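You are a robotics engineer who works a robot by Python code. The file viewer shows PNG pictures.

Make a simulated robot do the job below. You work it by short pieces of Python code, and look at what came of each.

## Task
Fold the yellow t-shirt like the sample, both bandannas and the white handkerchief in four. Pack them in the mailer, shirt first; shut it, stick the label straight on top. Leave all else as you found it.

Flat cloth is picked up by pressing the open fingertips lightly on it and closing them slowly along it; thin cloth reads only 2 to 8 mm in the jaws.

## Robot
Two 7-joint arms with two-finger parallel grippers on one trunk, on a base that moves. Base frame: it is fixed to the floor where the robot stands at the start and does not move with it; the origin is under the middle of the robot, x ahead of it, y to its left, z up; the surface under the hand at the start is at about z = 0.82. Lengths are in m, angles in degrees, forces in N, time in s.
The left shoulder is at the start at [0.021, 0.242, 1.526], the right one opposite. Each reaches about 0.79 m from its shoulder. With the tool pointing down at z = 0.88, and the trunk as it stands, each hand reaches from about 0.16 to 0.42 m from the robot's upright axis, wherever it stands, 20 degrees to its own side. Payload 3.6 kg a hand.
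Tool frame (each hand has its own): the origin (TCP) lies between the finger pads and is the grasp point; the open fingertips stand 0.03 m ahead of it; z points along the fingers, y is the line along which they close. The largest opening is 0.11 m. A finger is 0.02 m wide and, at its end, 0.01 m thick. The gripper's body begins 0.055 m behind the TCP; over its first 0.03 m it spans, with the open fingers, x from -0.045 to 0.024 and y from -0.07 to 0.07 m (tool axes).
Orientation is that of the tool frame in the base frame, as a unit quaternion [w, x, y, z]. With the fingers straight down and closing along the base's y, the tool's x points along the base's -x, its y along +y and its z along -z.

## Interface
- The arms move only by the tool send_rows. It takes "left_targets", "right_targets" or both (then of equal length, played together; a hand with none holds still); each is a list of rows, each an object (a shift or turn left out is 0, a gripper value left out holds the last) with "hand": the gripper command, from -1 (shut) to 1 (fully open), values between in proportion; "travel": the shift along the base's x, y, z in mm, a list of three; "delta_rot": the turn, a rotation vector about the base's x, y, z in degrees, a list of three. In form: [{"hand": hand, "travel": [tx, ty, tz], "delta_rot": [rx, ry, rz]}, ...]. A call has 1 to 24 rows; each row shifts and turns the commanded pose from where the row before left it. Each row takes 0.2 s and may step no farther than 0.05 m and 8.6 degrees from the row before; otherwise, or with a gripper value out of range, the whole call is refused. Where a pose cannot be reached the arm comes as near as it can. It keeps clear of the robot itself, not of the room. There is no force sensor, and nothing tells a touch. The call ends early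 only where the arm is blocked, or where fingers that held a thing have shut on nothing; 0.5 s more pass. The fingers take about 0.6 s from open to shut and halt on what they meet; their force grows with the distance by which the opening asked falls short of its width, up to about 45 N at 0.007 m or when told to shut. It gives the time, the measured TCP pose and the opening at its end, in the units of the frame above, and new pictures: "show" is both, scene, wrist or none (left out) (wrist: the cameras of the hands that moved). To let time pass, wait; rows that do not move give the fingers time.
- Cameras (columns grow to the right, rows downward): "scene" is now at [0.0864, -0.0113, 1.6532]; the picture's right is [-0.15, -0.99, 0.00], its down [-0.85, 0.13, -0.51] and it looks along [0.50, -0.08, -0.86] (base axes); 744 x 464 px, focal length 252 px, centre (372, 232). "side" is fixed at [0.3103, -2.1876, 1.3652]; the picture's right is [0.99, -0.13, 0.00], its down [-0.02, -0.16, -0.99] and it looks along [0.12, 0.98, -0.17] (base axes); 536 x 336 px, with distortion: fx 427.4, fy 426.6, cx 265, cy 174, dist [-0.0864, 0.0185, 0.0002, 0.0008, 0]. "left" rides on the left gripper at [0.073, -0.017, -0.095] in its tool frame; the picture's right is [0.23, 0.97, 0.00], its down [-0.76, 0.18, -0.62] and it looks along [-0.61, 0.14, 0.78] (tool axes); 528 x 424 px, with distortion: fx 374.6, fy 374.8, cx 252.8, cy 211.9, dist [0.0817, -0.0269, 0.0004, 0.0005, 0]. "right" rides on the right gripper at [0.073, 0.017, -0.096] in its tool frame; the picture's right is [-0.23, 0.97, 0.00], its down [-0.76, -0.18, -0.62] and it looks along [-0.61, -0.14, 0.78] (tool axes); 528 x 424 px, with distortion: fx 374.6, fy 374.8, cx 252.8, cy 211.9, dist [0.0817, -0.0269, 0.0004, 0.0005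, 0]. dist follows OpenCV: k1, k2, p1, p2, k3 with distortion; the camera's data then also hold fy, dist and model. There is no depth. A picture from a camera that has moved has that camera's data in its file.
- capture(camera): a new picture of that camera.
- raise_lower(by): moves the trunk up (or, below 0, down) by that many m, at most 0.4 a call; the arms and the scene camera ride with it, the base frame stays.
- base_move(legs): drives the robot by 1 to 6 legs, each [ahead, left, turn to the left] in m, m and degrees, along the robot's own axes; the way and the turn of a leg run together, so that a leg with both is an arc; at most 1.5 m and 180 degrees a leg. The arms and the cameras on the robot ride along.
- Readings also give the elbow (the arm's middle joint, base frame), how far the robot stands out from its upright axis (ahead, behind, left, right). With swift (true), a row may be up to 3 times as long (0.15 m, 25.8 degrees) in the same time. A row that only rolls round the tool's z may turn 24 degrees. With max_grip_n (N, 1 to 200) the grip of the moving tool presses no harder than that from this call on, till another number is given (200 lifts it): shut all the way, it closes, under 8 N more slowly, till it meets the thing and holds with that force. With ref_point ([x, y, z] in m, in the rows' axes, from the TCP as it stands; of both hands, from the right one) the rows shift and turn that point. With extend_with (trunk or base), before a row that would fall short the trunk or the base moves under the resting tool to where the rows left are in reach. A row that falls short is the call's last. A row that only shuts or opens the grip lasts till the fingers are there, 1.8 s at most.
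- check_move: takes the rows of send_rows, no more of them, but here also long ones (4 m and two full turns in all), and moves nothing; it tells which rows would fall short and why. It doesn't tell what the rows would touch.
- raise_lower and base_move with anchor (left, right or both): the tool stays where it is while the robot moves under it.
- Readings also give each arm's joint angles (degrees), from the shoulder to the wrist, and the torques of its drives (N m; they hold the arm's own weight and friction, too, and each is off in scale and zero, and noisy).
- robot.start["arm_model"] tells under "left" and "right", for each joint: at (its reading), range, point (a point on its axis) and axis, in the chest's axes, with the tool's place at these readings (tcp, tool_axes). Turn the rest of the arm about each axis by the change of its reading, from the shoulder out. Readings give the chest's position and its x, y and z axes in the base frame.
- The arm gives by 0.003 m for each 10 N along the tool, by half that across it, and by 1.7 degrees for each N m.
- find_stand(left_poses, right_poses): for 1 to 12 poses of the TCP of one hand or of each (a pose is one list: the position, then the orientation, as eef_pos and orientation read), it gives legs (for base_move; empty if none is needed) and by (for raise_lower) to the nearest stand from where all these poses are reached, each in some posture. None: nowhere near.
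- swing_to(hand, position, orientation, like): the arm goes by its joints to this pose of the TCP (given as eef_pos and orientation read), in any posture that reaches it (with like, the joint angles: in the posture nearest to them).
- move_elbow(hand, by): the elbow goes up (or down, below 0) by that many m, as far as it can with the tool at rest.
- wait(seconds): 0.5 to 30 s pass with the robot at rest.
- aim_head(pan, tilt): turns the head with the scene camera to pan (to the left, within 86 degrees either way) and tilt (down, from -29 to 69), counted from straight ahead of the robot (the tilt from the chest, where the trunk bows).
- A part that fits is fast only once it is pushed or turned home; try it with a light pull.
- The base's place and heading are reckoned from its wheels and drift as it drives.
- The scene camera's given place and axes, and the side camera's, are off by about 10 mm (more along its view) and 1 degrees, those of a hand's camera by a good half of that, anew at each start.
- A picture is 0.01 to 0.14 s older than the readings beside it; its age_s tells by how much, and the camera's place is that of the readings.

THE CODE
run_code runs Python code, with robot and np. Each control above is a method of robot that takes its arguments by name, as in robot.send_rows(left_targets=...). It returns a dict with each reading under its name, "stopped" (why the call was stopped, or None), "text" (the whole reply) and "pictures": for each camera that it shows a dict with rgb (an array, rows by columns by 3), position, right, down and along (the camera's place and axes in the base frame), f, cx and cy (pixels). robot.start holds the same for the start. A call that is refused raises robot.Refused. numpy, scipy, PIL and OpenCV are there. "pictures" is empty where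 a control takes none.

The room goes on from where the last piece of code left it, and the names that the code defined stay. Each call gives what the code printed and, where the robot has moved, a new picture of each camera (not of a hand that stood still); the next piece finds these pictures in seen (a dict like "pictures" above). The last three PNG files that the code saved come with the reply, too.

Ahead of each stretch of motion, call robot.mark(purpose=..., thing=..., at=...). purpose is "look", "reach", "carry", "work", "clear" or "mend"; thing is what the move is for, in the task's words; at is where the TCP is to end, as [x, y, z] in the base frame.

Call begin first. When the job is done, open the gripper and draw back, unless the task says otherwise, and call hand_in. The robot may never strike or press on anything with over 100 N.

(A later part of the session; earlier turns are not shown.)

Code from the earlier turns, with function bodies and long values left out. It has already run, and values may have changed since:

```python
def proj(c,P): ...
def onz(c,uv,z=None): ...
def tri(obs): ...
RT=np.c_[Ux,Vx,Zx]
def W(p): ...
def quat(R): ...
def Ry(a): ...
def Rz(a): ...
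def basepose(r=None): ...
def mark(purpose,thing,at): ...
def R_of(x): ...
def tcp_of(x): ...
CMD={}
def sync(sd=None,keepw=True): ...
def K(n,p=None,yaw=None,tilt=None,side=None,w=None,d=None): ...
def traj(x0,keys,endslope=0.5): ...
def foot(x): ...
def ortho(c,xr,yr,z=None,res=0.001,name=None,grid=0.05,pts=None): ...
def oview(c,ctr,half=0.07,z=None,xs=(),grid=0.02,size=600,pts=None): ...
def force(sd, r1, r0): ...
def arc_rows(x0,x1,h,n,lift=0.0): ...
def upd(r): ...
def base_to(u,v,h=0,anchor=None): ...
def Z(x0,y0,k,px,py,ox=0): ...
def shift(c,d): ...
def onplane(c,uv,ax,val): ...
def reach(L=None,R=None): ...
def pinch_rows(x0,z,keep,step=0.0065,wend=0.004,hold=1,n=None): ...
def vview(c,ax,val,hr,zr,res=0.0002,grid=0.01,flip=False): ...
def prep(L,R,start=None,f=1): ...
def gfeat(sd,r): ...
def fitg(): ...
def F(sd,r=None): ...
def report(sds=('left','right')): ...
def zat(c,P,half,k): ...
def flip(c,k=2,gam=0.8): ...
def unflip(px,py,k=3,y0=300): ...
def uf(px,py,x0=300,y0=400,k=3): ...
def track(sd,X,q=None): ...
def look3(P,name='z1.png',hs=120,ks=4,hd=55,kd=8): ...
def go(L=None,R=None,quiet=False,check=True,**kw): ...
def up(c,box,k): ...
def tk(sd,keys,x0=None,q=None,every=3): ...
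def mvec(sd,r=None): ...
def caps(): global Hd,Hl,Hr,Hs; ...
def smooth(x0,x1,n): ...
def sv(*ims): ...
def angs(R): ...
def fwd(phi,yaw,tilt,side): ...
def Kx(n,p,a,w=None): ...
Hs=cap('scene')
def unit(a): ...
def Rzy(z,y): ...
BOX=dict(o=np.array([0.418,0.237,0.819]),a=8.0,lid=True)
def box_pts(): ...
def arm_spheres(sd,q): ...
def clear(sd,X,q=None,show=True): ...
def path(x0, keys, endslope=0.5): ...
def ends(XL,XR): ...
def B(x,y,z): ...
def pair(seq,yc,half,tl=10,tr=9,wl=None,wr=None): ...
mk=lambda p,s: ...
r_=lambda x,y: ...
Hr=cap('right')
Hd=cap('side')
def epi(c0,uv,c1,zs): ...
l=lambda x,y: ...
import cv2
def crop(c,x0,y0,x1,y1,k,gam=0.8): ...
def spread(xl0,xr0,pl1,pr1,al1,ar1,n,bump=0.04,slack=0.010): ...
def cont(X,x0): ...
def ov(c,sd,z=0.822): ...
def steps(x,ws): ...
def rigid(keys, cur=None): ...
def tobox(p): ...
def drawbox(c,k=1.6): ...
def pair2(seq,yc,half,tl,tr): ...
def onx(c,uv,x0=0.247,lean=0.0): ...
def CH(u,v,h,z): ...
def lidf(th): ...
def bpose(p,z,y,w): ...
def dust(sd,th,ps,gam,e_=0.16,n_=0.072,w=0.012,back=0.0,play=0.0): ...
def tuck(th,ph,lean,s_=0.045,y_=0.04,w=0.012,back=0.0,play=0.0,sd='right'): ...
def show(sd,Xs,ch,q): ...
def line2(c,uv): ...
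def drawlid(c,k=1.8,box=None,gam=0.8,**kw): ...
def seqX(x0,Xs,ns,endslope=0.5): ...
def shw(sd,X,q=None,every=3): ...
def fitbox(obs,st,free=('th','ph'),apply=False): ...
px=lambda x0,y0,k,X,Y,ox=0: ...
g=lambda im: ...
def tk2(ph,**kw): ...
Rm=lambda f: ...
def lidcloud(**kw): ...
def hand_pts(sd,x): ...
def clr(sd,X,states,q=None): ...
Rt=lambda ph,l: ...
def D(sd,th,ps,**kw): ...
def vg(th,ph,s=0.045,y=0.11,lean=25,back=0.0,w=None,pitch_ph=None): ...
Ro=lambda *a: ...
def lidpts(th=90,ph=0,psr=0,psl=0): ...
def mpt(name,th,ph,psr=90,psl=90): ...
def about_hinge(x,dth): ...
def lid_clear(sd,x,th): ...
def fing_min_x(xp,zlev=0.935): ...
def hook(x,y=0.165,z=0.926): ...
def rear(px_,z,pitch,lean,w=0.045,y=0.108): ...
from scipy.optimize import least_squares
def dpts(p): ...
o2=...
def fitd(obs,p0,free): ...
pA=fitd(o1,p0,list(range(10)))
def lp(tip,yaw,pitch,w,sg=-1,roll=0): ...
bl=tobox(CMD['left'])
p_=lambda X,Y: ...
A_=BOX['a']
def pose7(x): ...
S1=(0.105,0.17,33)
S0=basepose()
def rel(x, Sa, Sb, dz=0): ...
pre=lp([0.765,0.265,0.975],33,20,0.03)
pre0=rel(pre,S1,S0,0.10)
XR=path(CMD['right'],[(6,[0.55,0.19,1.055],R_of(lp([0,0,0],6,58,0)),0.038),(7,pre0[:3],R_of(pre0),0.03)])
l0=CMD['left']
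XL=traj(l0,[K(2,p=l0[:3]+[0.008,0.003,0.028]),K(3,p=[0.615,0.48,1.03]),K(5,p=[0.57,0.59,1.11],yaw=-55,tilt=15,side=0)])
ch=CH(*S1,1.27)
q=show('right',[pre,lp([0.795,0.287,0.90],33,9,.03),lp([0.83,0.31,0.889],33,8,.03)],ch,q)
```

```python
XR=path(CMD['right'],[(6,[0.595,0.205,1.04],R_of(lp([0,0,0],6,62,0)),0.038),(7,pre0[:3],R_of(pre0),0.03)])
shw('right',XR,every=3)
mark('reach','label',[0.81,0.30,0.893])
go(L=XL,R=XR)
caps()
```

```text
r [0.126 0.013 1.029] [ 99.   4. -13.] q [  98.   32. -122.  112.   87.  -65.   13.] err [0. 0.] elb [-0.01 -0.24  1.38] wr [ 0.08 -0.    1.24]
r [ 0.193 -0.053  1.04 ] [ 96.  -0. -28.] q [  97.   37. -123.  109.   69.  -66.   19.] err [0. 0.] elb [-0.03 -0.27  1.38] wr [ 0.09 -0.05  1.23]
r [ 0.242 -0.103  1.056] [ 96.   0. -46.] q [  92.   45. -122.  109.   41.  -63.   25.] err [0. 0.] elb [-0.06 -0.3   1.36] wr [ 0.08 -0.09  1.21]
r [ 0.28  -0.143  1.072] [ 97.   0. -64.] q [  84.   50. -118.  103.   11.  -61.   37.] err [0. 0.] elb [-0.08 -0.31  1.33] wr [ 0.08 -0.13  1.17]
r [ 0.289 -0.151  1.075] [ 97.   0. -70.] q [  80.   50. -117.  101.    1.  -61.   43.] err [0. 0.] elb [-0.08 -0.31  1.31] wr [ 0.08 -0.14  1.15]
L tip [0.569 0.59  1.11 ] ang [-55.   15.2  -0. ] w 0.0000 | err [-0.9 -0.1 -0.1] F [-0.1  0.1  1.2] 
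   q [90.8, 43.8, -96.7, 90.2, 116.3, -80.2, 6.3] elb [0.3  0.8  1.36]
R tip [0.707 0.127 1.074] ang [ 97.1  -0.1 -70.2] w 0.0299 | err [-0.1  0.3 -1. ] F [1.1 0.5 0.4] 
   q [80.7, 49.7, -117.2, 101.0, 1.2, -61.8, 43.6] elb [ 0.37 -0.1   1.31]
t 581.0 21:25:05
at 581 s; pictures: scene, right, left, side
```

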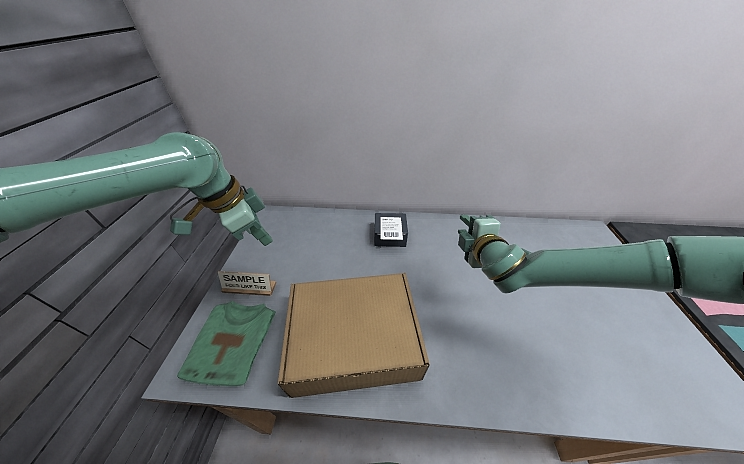

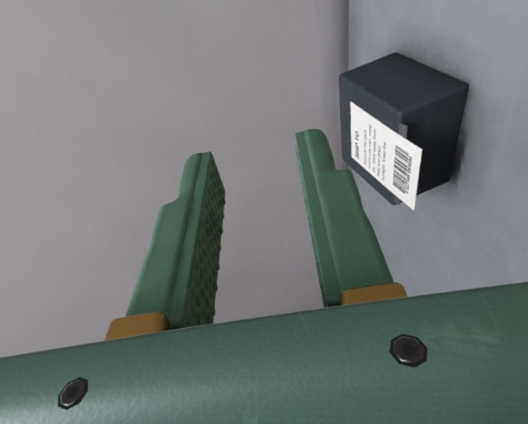

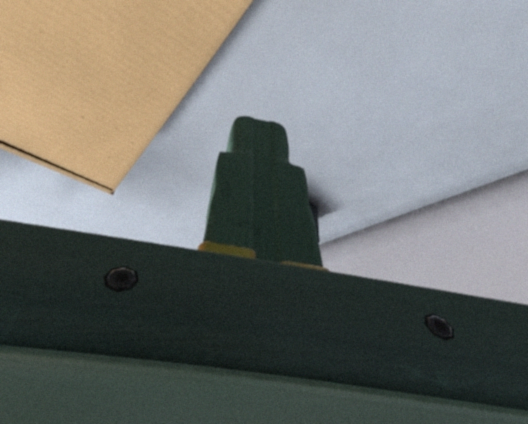

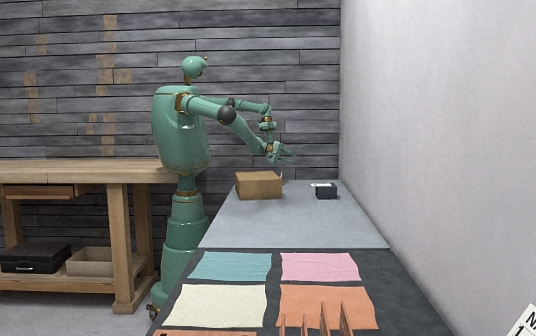

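```python
HR1=Hr; HS1=Hs; HD1=Hd
sv(crop(Hr,330,40,480,220,6),crop(Hs,265,260,445,410,6))
```

```text
at 581 s; pictures: p161.png
```

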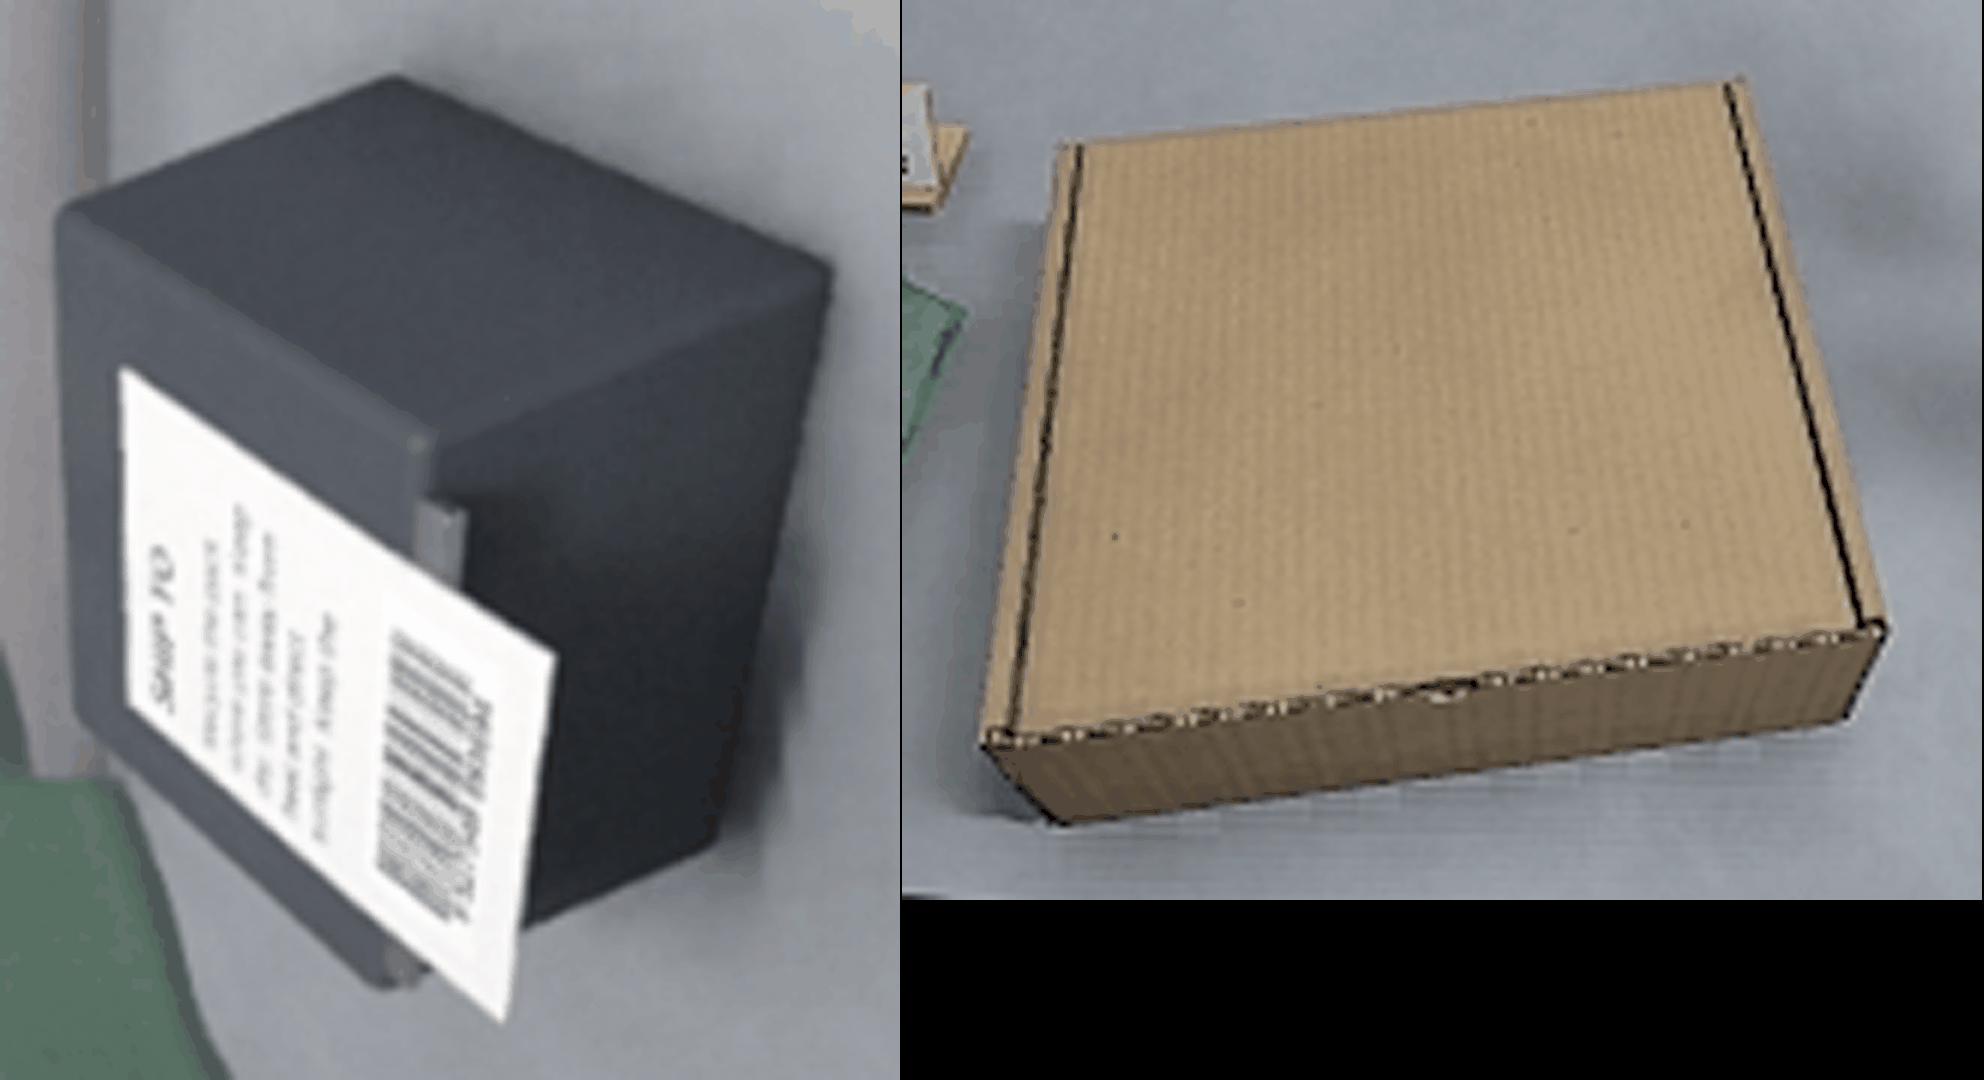

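```python
p_=lambda X,Y:px(330,40,6,X,Y)
o4=[(HR1,n,p_(*q)) for n,q in dict(bBR=(397,72),bFR=(836,268),bFL=(716,845),tBR=(52,212),tFR=(424,438),tBL=(76,718),lBR=(120,367),lFR=(557,655),lFL=(504,1025),lBL=(128,706)).items()]
pD=fitd(o4,pA,list(range(10)))
pE=fitd(o4+o2,pD,list(range(11)))
for n,v in dpts(pD).items(): print(n,v.round(4),dpts(pE)[n].round(4))
p_=lambda X,Y:px(265,260,6,X,Y,902)
fitbox([(Hs,'FL',p_(982,742),1),(Hs,'FR',p_(1888,626),1),(Hs,'FLb',p_(1058,826),1),(Hs,'FRb',p_(1848,718),1),(Hs,'BL',p_(1060,145),1),(Hs,'BR',p_(1745,78),1)],dict(th=0,ph=90),apply=True)
RB=Rz(BOX['a']);A_=BOX['a']
```

```text
[ 0.856  0.308  2.132  0.111  0.119  0.074 -0.035  0.085 -0.038  0.041  0.001] rms 0.47
[ 0.855  0.307  2.295  0.111  0.118  0.074 -0.038  0.08  -0.041  0.036  0.005] rms 1.24
bFL [0.854 0.367 0.819] [0.853 0.366 0.819]
bBL [0.965 0.372 0.819] [0.963 0.371 0.819]
bFR [0.858 0.249 0.819] [0.857 0.248 0.819]
bBR [0.969 0.253 0.819] [0.968 0.253 0.819]
tFL [0.854 0.367 0.893] [0.853 0.366 0.893]
tBL [0.965 0.372 0.893] [0.963 0.371 0.893]
tFR [0.858 0.249 0.893] [0.857 0.248 0.893]
tBR [0.969 0.253 0.893] [0.968 0.253 0.893]
lFL [0.82  0.347 0.894] [0.815 0.342 0.897]
lBL [0.94  0.352 0.894] [0.933 0.346 0.897]
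lFR [0.823 0.269 0.894] [0.818 0.265 0.897]
lBR [0.943 0.274 0.894] [0.936 0.27  0.897]
box [0.397 0.222] 10.62 {'th': np.float64(0.0), 'ph': np.float64(90.0)} res [ 0.5  0.2  0.1 -0.2 -0.2  0.3 -0.6  0.5  0.3 -0.5 -0.2 -0.3]
at 581 s; pictures: none, as the robot has not moved
```

```python
mark('reach','label',[0.812,0.297,0.897])
r=base_to(*S1); print(r['stopped'],[l for l in r['text'].split('\n') if l.startswith(('chest','stands')) or ':' not in l[:25]])
if not r['stopped']:
    r=upd(robot.raise_lower(by=-0.10)); sync(); report(); print(r['stopped'],[l for l in r['text'].split('\n') if l.startswith(('chest','stands')) or ':' not in l[:25]])
caps()
```

```text
base [ 0.11   0.172 32.8  ]
L tip [0.439 0.62  1.11 ] ang [-29.1  15.2  -0. ] w 0.0000 | err [0. 0. 0.] F [-0.  -0.5  0.3] 
   q [90.8, 43.8, -96.7, 90.2, 116.3, -80.2, 6.3] elb [0.1  0.69 1.36]
R tip [0.765 0.264 1.074] ang [122.8  -0.1 -70.3] w 0.0299 | err [0. 0. 0.] F [-0.9 -0.6  1.5] 
   q [80.8, 49.7, -117.2, 101.0, 1.3, -61.7, 43.5] elb [ 0.56 -0.09  1.31]
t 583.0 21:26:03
None ['trunk travel left (down, up): [-0.483, 0.28]', 'stands out: [0.61, 0.32, 0.5, 0.54]', 'chest position: [0.1434, 0.1563, 1.3696]', 'chest axes: [[0.9133, 0.4059, -0.0339], [-0.4061, 0.9138, 0.0006], [0.0312, 0.0132, 0.9994]]']
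L tip [0.439 0.62  1.011] ang [-29.2  15.2   0. ] w 0.0000 | err [0. 0. 0.] F [-1.1 -0.2  2. ] 
   q [81.6, 46.0, -79.4, 95.5, 111.9, -91.9, 13.5] elb [0.1  0.7  1.22]
R tip [0.764 0.264 0.976] ang [122.7  -0.1 -70.1] w 0.0299 | err [0. 0. 0.] F [-0.4 -0.8  1.3] 
   q [42.4, 51.9, -63.2, 105.2, 1.0, -56.1, 7.8] elb [ 0.52 -0.12  1.11]
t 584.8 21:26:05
None ['trunk travel left (down, up): [-0.383, 0.38]', 'stands out: [0.61, 0.32, 0.52, 0.55]', 'chest position: [0.1591, 0.1645, 1.2698]', 'chest axes: [[0.9107, 0.4045, -0.0834], [-0.4059, 0.9139, 0.0], [0.0762, 0.0338, 0.9965]]']
at 585 s; pictures: scene, right, left, side
```

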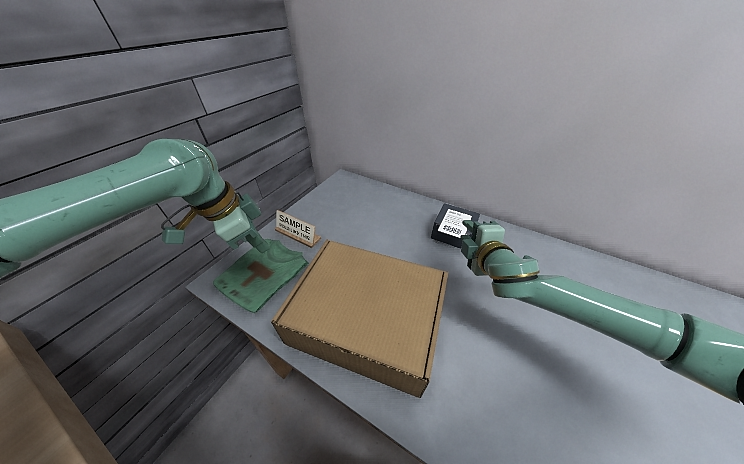

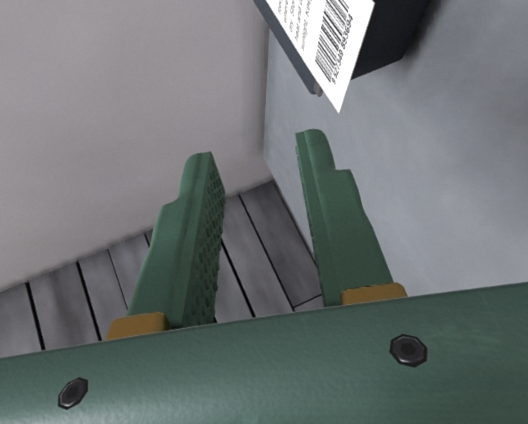

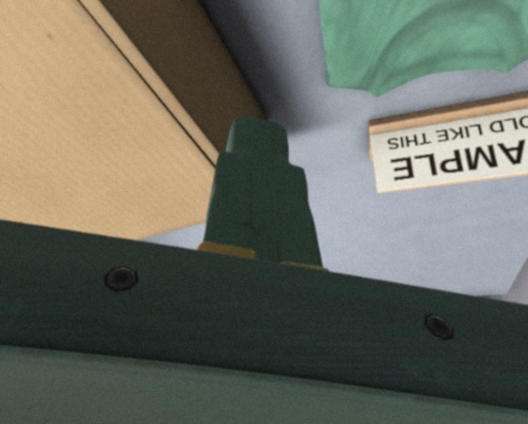

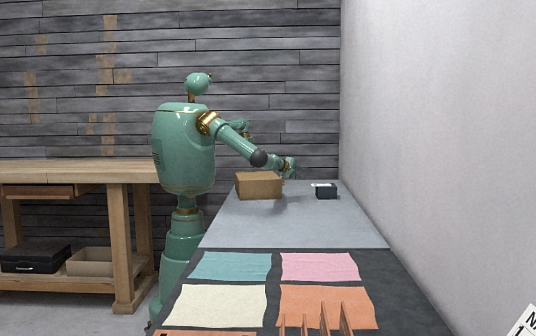

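```python
def drawd(c,p,box,k,gam=0.8):
    x0,y0,x1,y1=box; im=crop(c,*box,k,gam).copy(); P=dpts(p)
    f=lambda n:tuple(np.round((proj(c,P[n])[0]-[x0,y0]+.5)*k-.5).astype(int))
    for a,b in [('lFL','lFR'),('lFR','lBR'),('lBR','lBL'),('lBL','lFL')]: cv2.line(im,f(a),f(b),(255,0,0),1)
    for a,b in [('tFL','tFR'),('tFR','tBR'),('tBR','tBL'),('tBL','tFL'),('tFL','bFL'),('tFR','bFR'),('bFL','bFR'),('bFR','bBR'),('tBR','bBR')]: cv2.line(im,f(a),f(b),(0,255,0),1)
    return im
HR2=Hr
sv(drawd(Hr,pD,(245,0,445,125),6),drawd(Hs,pD,(425,195,490,255),12))
```

```text
at 585 s; pictures: p162.png
```

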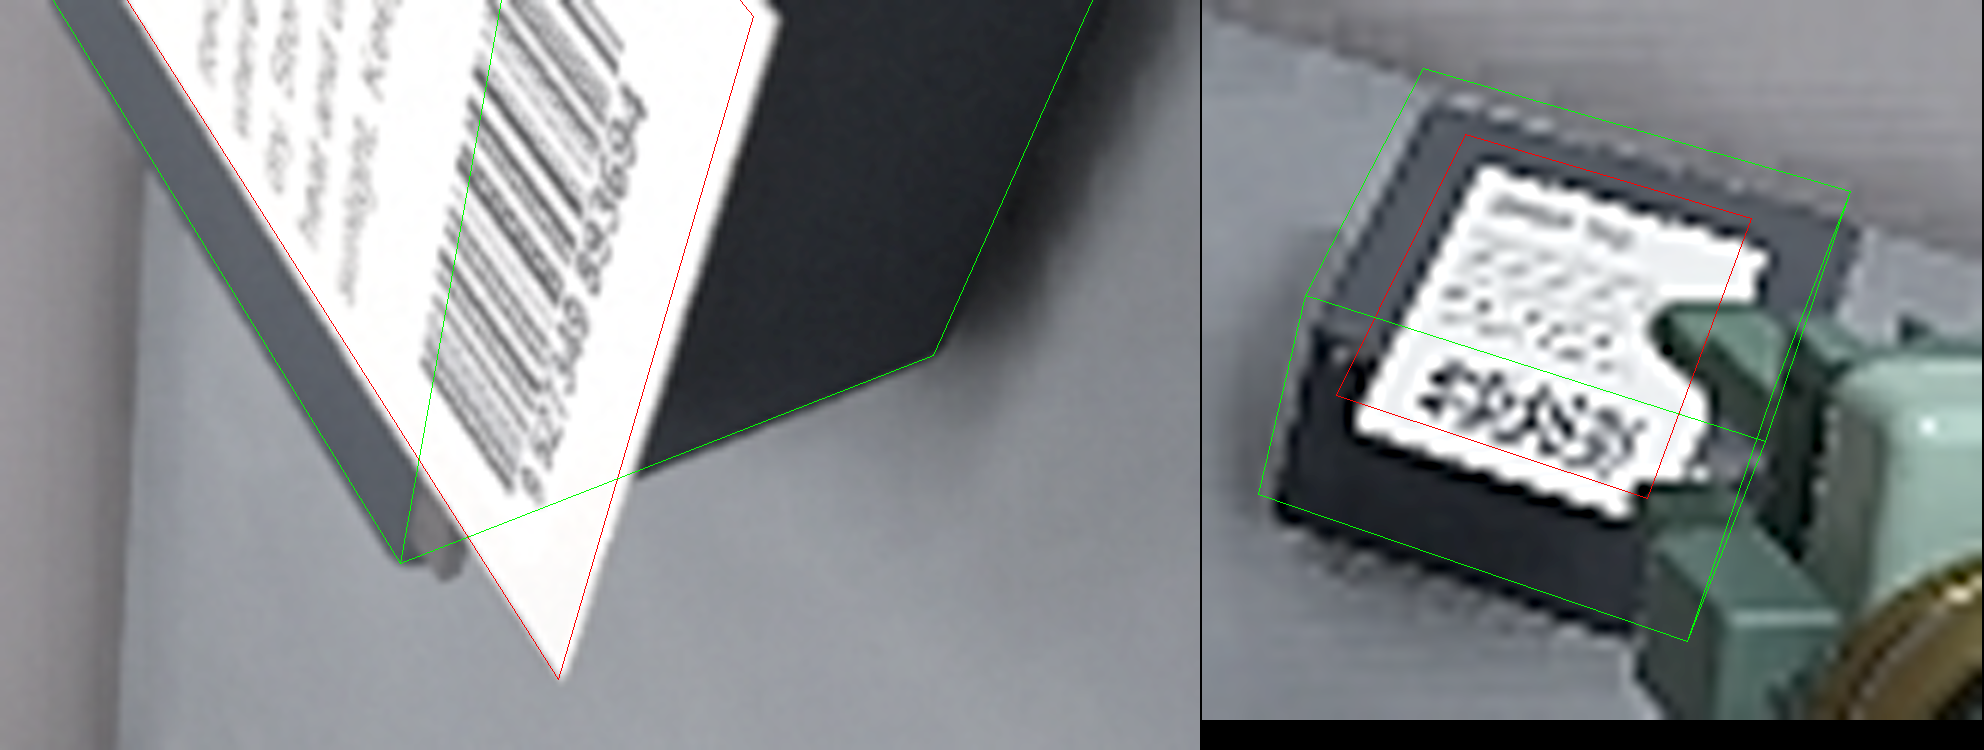

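```python
p_=lambda X,Y:px(245,0,6,X,Y)
o5=[(HR2,n,p_(*q)) for n,q in dict(lFL=(561,680),lFR=(779,18),bFL=(936,357),tFL=(398,566)).items()]
for n in('lFL','lFR','bFL'):
    print(n,tri([(c,uv) for c,m,uv in o4+o5 if m==n]))
pF=fitd(o4+o5,pD,list(range(10)))
P=dpts(pF); LO=(P['lFL']+P['lFR'])/2; LA=pF[2]; print(LO,LA)
R0=np.c_[[0,-1,0],[0,0,-1],[1,0,0]].astype(float)
def lh(o,a,tau,w,rel=30,ins=0.019,lat=0.0,up=0.0):
    Rl=Rz(a)@Ry(tau); return np.r_[np.array(o)+Rl@[ins,lat,up],angs(Rl@Rz(rel)@R0),w]
g0=lh(LO+[0,0,0.002],LA,6,0.03,ins=-0.012,lat=-0.016); g1=lh(LO+[0,0,0.004],LA,6,0.03)
print(g0,g1)
XR=seqX(CMD['right'],[g0],[6]); XX=np.vstack([XR,seqX(g0,[g1],[4])])
clr('right',XX,dict(th=0,ph=90,psr=90,psl=90)); shw('right',XX)
print(min(s[0][2]-s[1] for x in XX for s in hand_pts('right',x)))
print(reach(None,XX)[:300])
```

```text
lFL (array([0.817, 0.343, 0.897]), [array([0.3, 0.1]), array([-0.5, -0.1])])
lFR (array([0.82 , 0.267, 0.895]), [array([ 0.8, -0. ]), array([-1.4, -0.1])])
bFL (array([0.847, 0.358, 0.827]), [array([ 0.2, -0. ]), array([-0.3,  0.1])])
[ 0.856  0.308  2.055  0.111  0.119  0.074 -0.036  0.084 -0.039  0.039  0.001] rms 0.69
[0.819 0.307 0.894] 2.054564365068814
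[  0.808   0.29    0.898 121.918   2.996 -84.799   0.03 ] [  0.838   0.308   0.896 121.918   2.996 -84.799   0.03 ]
right {'body': (0.023, 3), 'fore': (0.033, 9), 'wrist': (0.028, 6), 'flange': (0.028, 5)}
r [ 0.393 -0.017  0.937] [122.   1. -77.] q [ 38.  44. -61.  91. -24. -47.  21.] err [0. 0.] elb [ 0.05 -0.33  1.07] wr [ 0.19 -0.1   0.98]
r [ 0.416 -0.008  0.898] [122.   3. -85.] q [ 37.  34. -61.  71. -54. -42.  46.] err [0. 0.] elb [ 0.05 -0.29  1.05] wr [ 0.21 -0.09  0.92]
r [0.443 0.001 0.897] [122.   3. -85.] q [ 41.  31. -62.  62. -58. -39.  50.] err [0. 0.] elb [ 0.06 -0.26  1.05] wr [ 0.24 -0.08  0.92]
r [0.449 0.003 0.896] [122.   3. -85.] q [ 42.  30. -63.  60. -59. -38.  51.] err [0. 0.] elb [ 0.06 -0.26  1.05] wr [ 0.25 -0.08  0.92]
0.833855472454133
every row is in reach
at 585 s; pictures: scene, side
```

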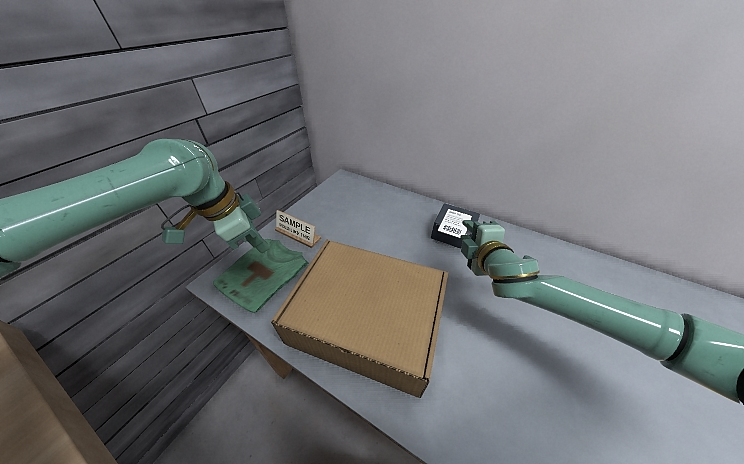

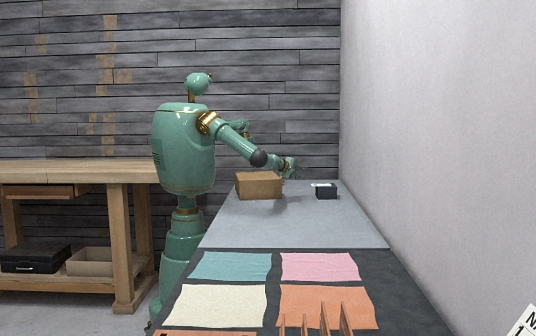

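```python
REL=35
g0=lh(LO+[0,0,0.002],LA,6,0.03,REL,ins=-0.010,lat=-0.022); g1=lh(LO+[0,0,0.004],LA,6,0.03,REL,lat=-0.002)
XR=seqX(CMD['right'],[g0],[6]); XX=np.vstack([XR,seqX(g0,[g1],[4])])
clr('right',XX,dict(th=0,ph=90,psr=90,psl=90))
mark('reach','label',tcp_of(g1))
go(R=XR)
caps(); HR3=Hr
sv(drawd(Hr,pF,(130,0,400,230),4),drawd(Hs,pF,(405,190,545,330),6))
```

```text
right {'body': (0.026, 0), 'fore': (0.052, 9), 'wrist': (0.046, 9), 'flange': (0.043, 3)}
R tip [0.811 0.284 0.896] ang [127.    3.6 -85.3] w 0.0299 | err [ 0.5 -0.3 -1.4] F [-0.7 -0.5  0.7] 
   q [33.4, 35.1, -54.4, 69.5, -69.5, -32.2, 52.4] elb [ 0.49 -0.06  1.04]
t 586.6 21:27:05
at 587 s; pictures: scene, right, side, p163.png
```

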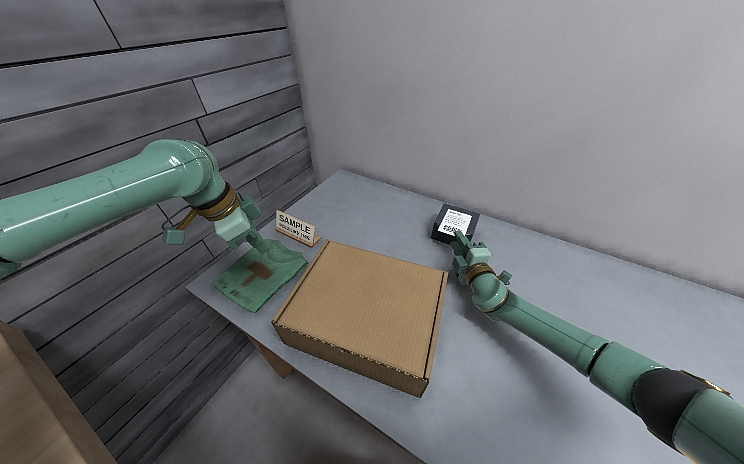

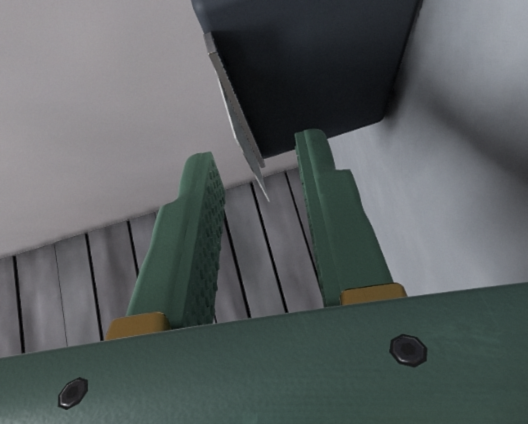

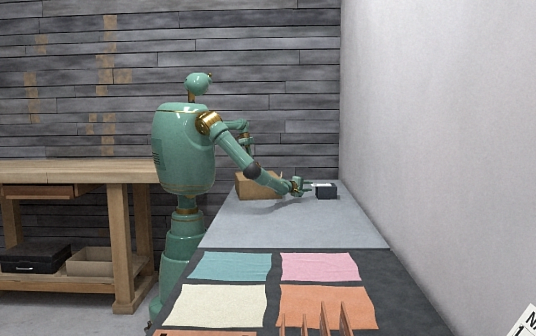

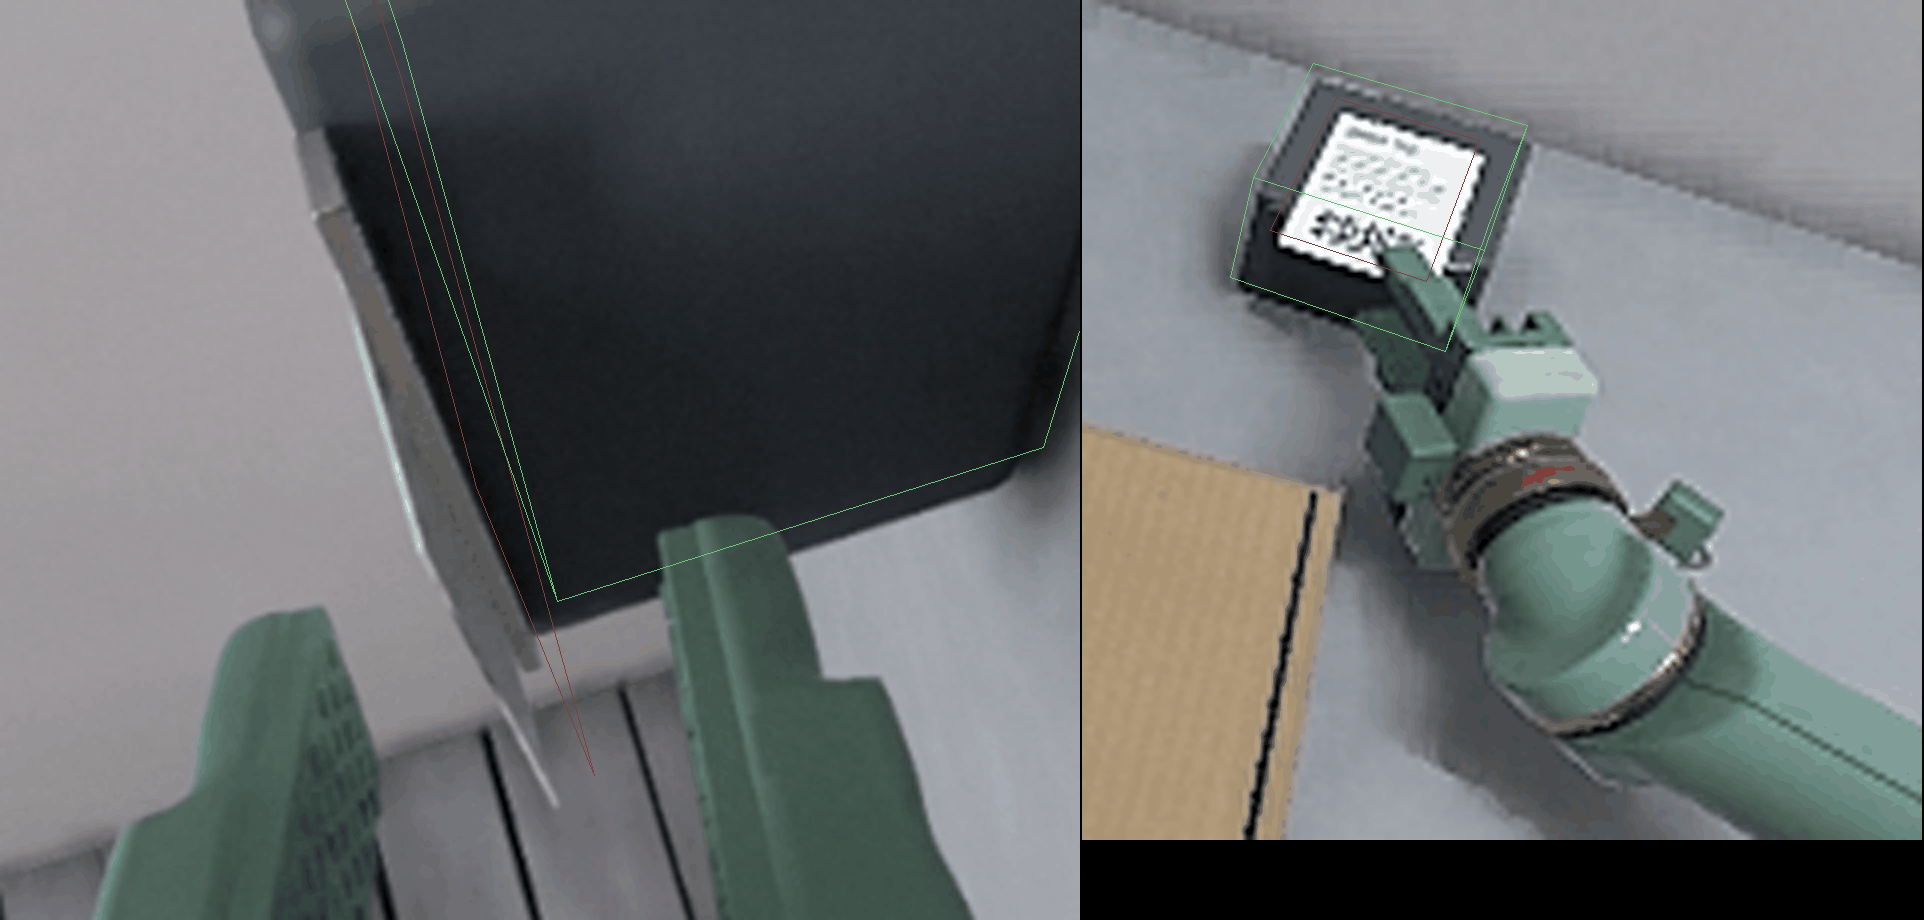

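```python
p_=lambda X,Y:px(130,0,4,X,Y)
o6=[(HR3,n,p_(*q)) for n,q in dict(lFL=(558,806),lFR=(421,549),tFL=(537,638),bFL=(1010,485),tFR=(268,30)).items()]
P=dpts(pF)
def res(d): return np.concatenate([proj(c,P[n]+d)[0]-np.array(uv) for c,n,uv in o6])
r=least_squares(res,np.zeros(3),x_scale=.01); print(r.x.round(4),r.fun.round(1)); dL=r.x
m=mvec('right'); Rm=R_of(m)
for s in(1,-1): print(proj(HR3,[m[:3]+Rm@[x_,s*m[6]/2,0] for x_ in(-.007,.007)]).round(1))
print(p_(328,607),p_(660,532))
LO2=LO+dL; print(LO2)
```

```text
[-0.003  0.002  0.006] [ 0.2  1.6  0.4 -0.  -2.4 -0.7 -0.7 -0.2  1.1 -0.5]
[[301.6 173.8]
 [295.8 141.6]]
[[226.3 188.8]
 [215.9 158.5]]
(211.625, 151.375) (294.625, 132.625)
[0.816 0.308 0.9  ]
at 587 s; pictures: none, as the robot has not moved
```

```python
g1=lh(LO2+[0,0,0.005],LA,6,0.03,REL,lat=-0.001); g2=lh(LO2+[0,0,0.008],LA,6,0.0,REL,lat=-0.001); print(g1,g2)
XR=np.vstack([seqX(CMD['right'],[g1],[3])]); gm=g1.copy(); gm[6]=0.012
XR=np.vstack([XR,gm,g2,g2,g2])
go(R=XR)
caps(); HR4=Hr
sv(crop(Hr,130,0,400,230,4),crop(Hs,405,190,545,330,6))
```

```text
[  0.835   0.308   0.903 126.907   3.437 -85.079   0.03 ] [  0.835   0.308   0.906 126.907   3.437 -85.079   0.   ]
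R tip [0.836 0.308 0.902] ang [127.    3.6 -84.7] w 0.0036 | err [ 0.6 -0.5 -4.1] F [-0.6 -1.4 -8.8] 
   q [38.8, 31.1, -55.2, 61.9, -71.6, -28.5, 53.2] elb [ 0.5  -0.03  1.05]
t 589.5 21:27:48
at 590 s; pictures: scene, right, side, p164.png
```

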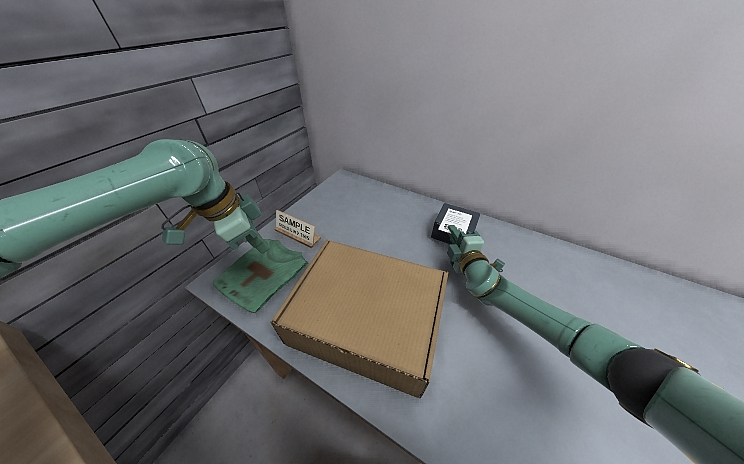

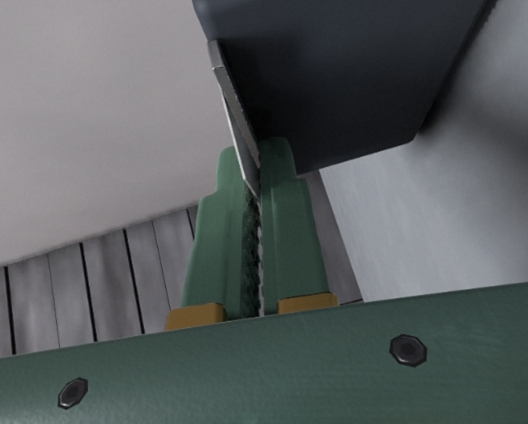

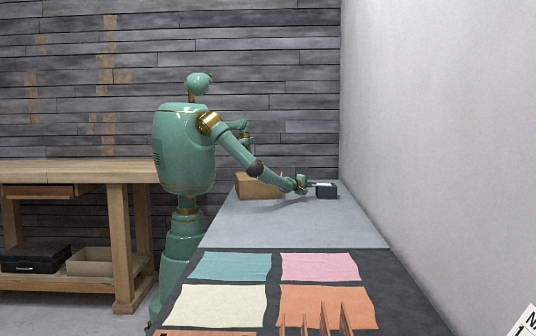

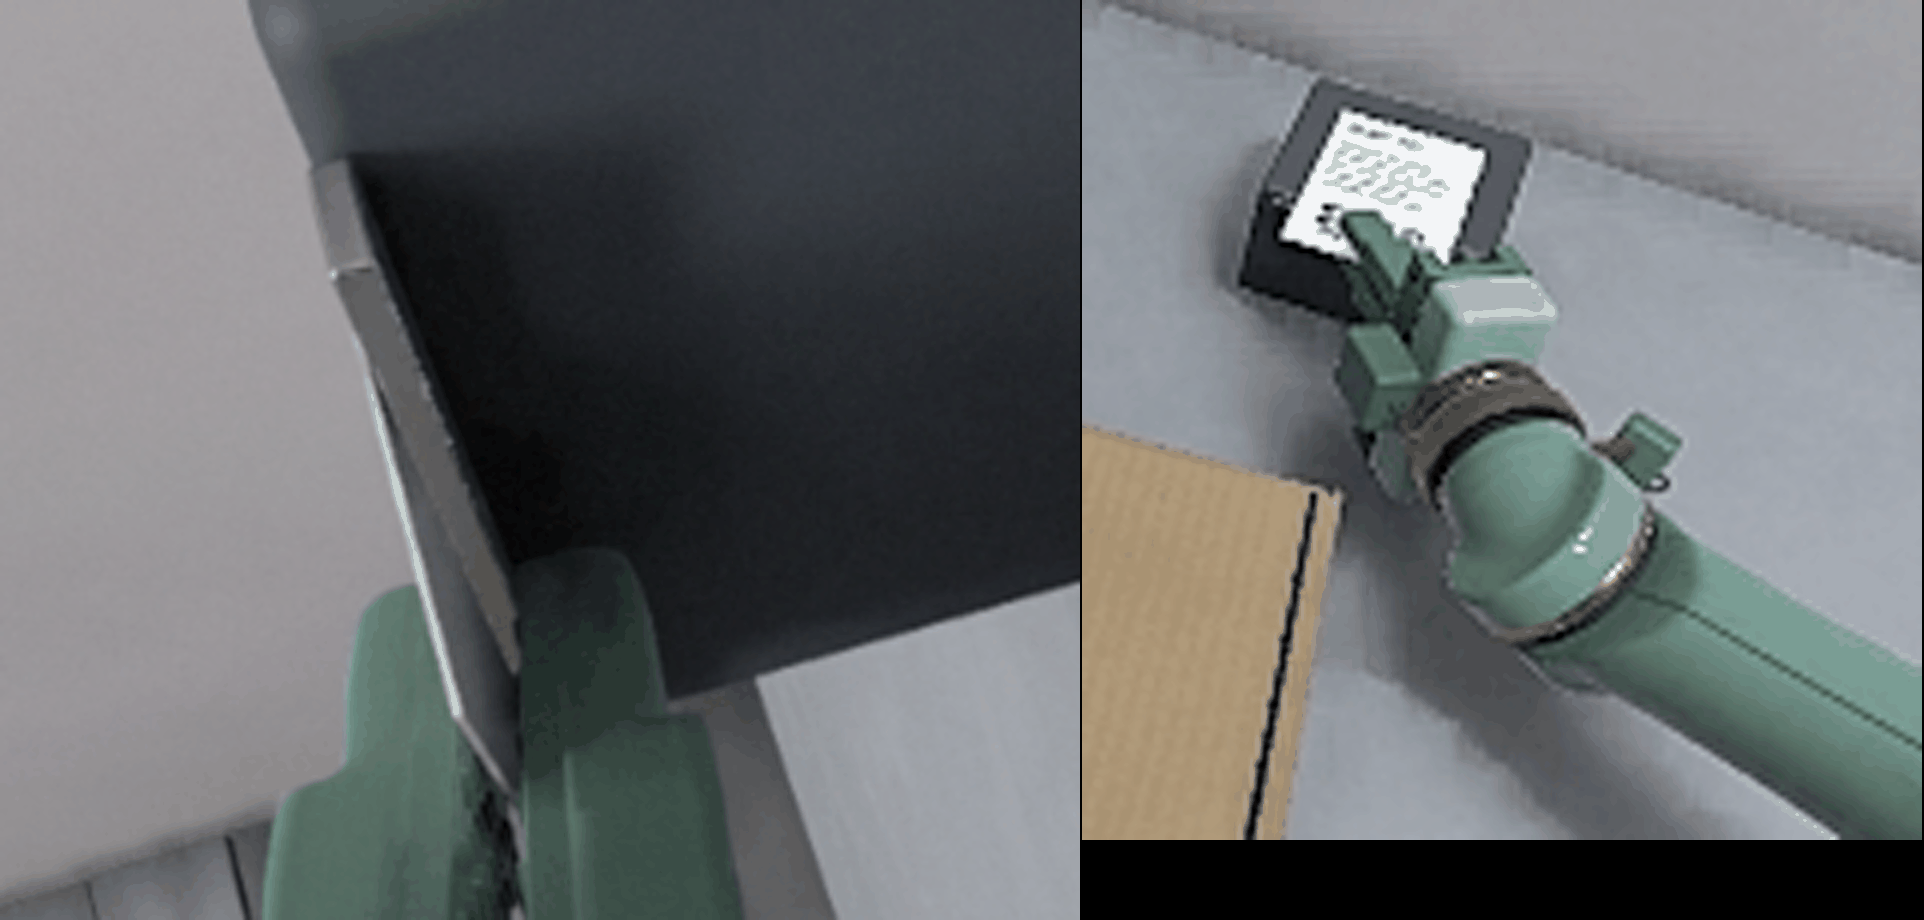

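```python
p_=lambda X,Y:px(130,0,4,X,Y)
P=dpts(pF)
o7=[(HR4,n,p_(*q)) for n,q in dict(bFL=(1135,562),tFR=(281,27)).items()]
for n in('bFL','tFR','lFR','lFL','tFL'): print(n,((proj(HR4,P[n]+dL)[0]-[130,0]+.5)*4).round(0))
# peel plate corner (right front) from HR1 and HR3/HR4
pc,e=tri([(HR3,p_(317,215)),(HR4,p_(335,272))]); print('plate corner',pc,e)
print('HR1',onz(HR1,px(330,40,6,452,512),0.894),onz(HR1,px(330,40,6,420,497),0.894))
pl,e=tri([(HR3,p_(421,549)),(HR4,p_(457,713))]); print('lFR',pl,e,P['lFR']+dL)
m=mvec('right'); Rm=R_of(m); print([ (m[:3]+Rm@[x_,0,0]).round(4) for x_ in(-.01,.01)])
sv(crop(Hr,200,100,320,230,8,0.5),crop(Hd,285,170,345,205,16))
```

```text
bFL [1141.  552.]
tFR [331.  31.]
lFR [522. 703.]
lFL [635. 947.]
tFL [584. 725.]
plate corner [0.879 0.301 0.907] [array([-2.2,  1.7]), array([ 2.7, -2. ])]
HR1 [[0.848 0.257 0.894]] [[0.856 0.258 0.894]]
lFR [0.82  0.274 0.903] [array([-5.5,  1.8]), array([ 7.1, -2.3])] [0.818 0.269 0.9  ]
[array([0.83 , 0.316, 0.903]), array([0.842, 0.3  , 0.901])]
at 590 s; pictures: p165.png
```

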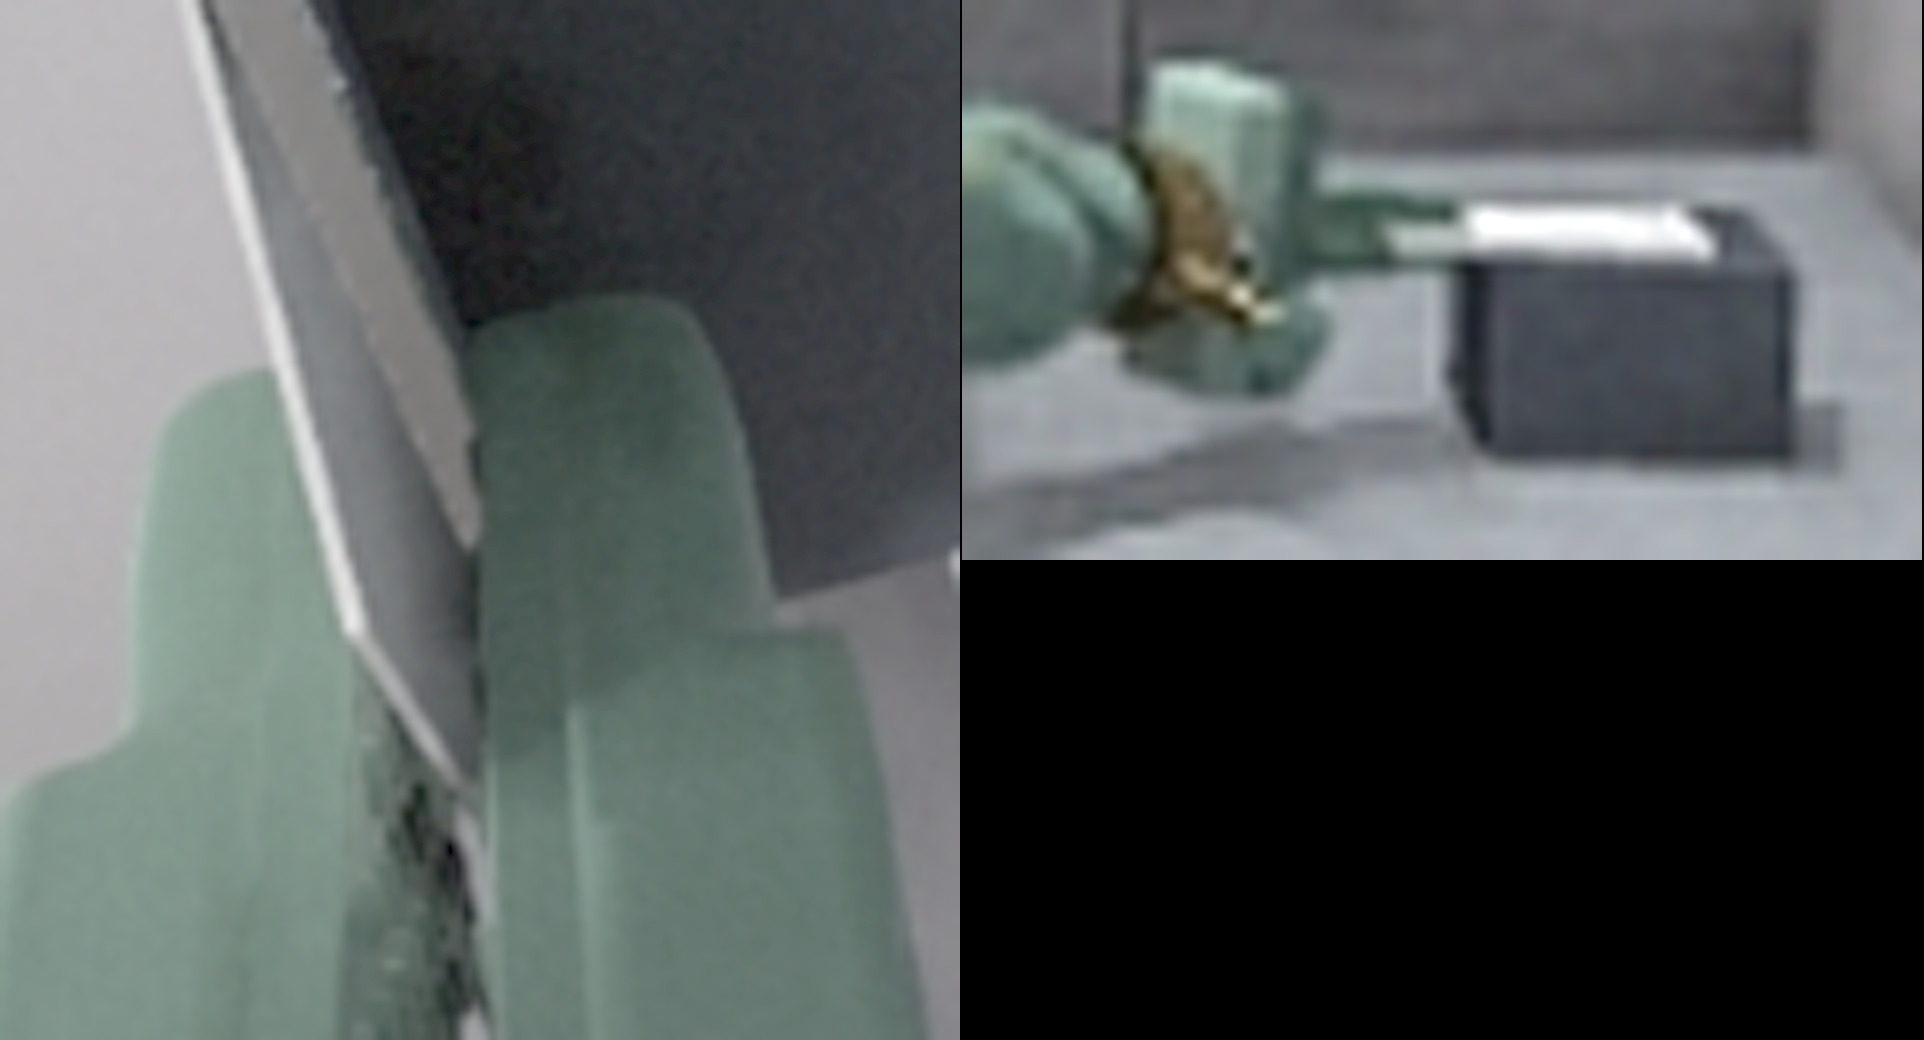

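```python
mark('mend','label',tcp_of(lh(LO2,LA,6,0,REL,ins=0.013)))
a1=lh(LO2+[0,0,0.003],LA,6,0.012,REL,lat=-0.001); a2=lh(LO2+[0,0,0.003],LA,5,0.012,REL,ins=0.0125,lat=-0.001); a3=lh(LO2+[0,0,0.004],LA,5,0.0,REL,ins=0.0125,lat=-0.001)
go(R=np.array([a1,a1,(a1+a2)/2,a2,a3,a3,a3]))
caps(); HR5=Hr
sv(crop(Hr,130,0,400,230,4),crop(Hs,405,190,545,330,6))
```

```text
R tip [0.829 0.308 0.902] ang [127.1   3.1 -85.8] w 0.0004 | err [-0.2  0.2 -0.8] F [0.1 1.3 0.9] 
   q [37.7, 31.0, -55.0, 62.7, -72.9, -30.3, 54.2] elb [ 0.49 -0.03  1.04]
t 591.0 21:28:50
at 591 s; pictures: scene, right, side, p166.png
```

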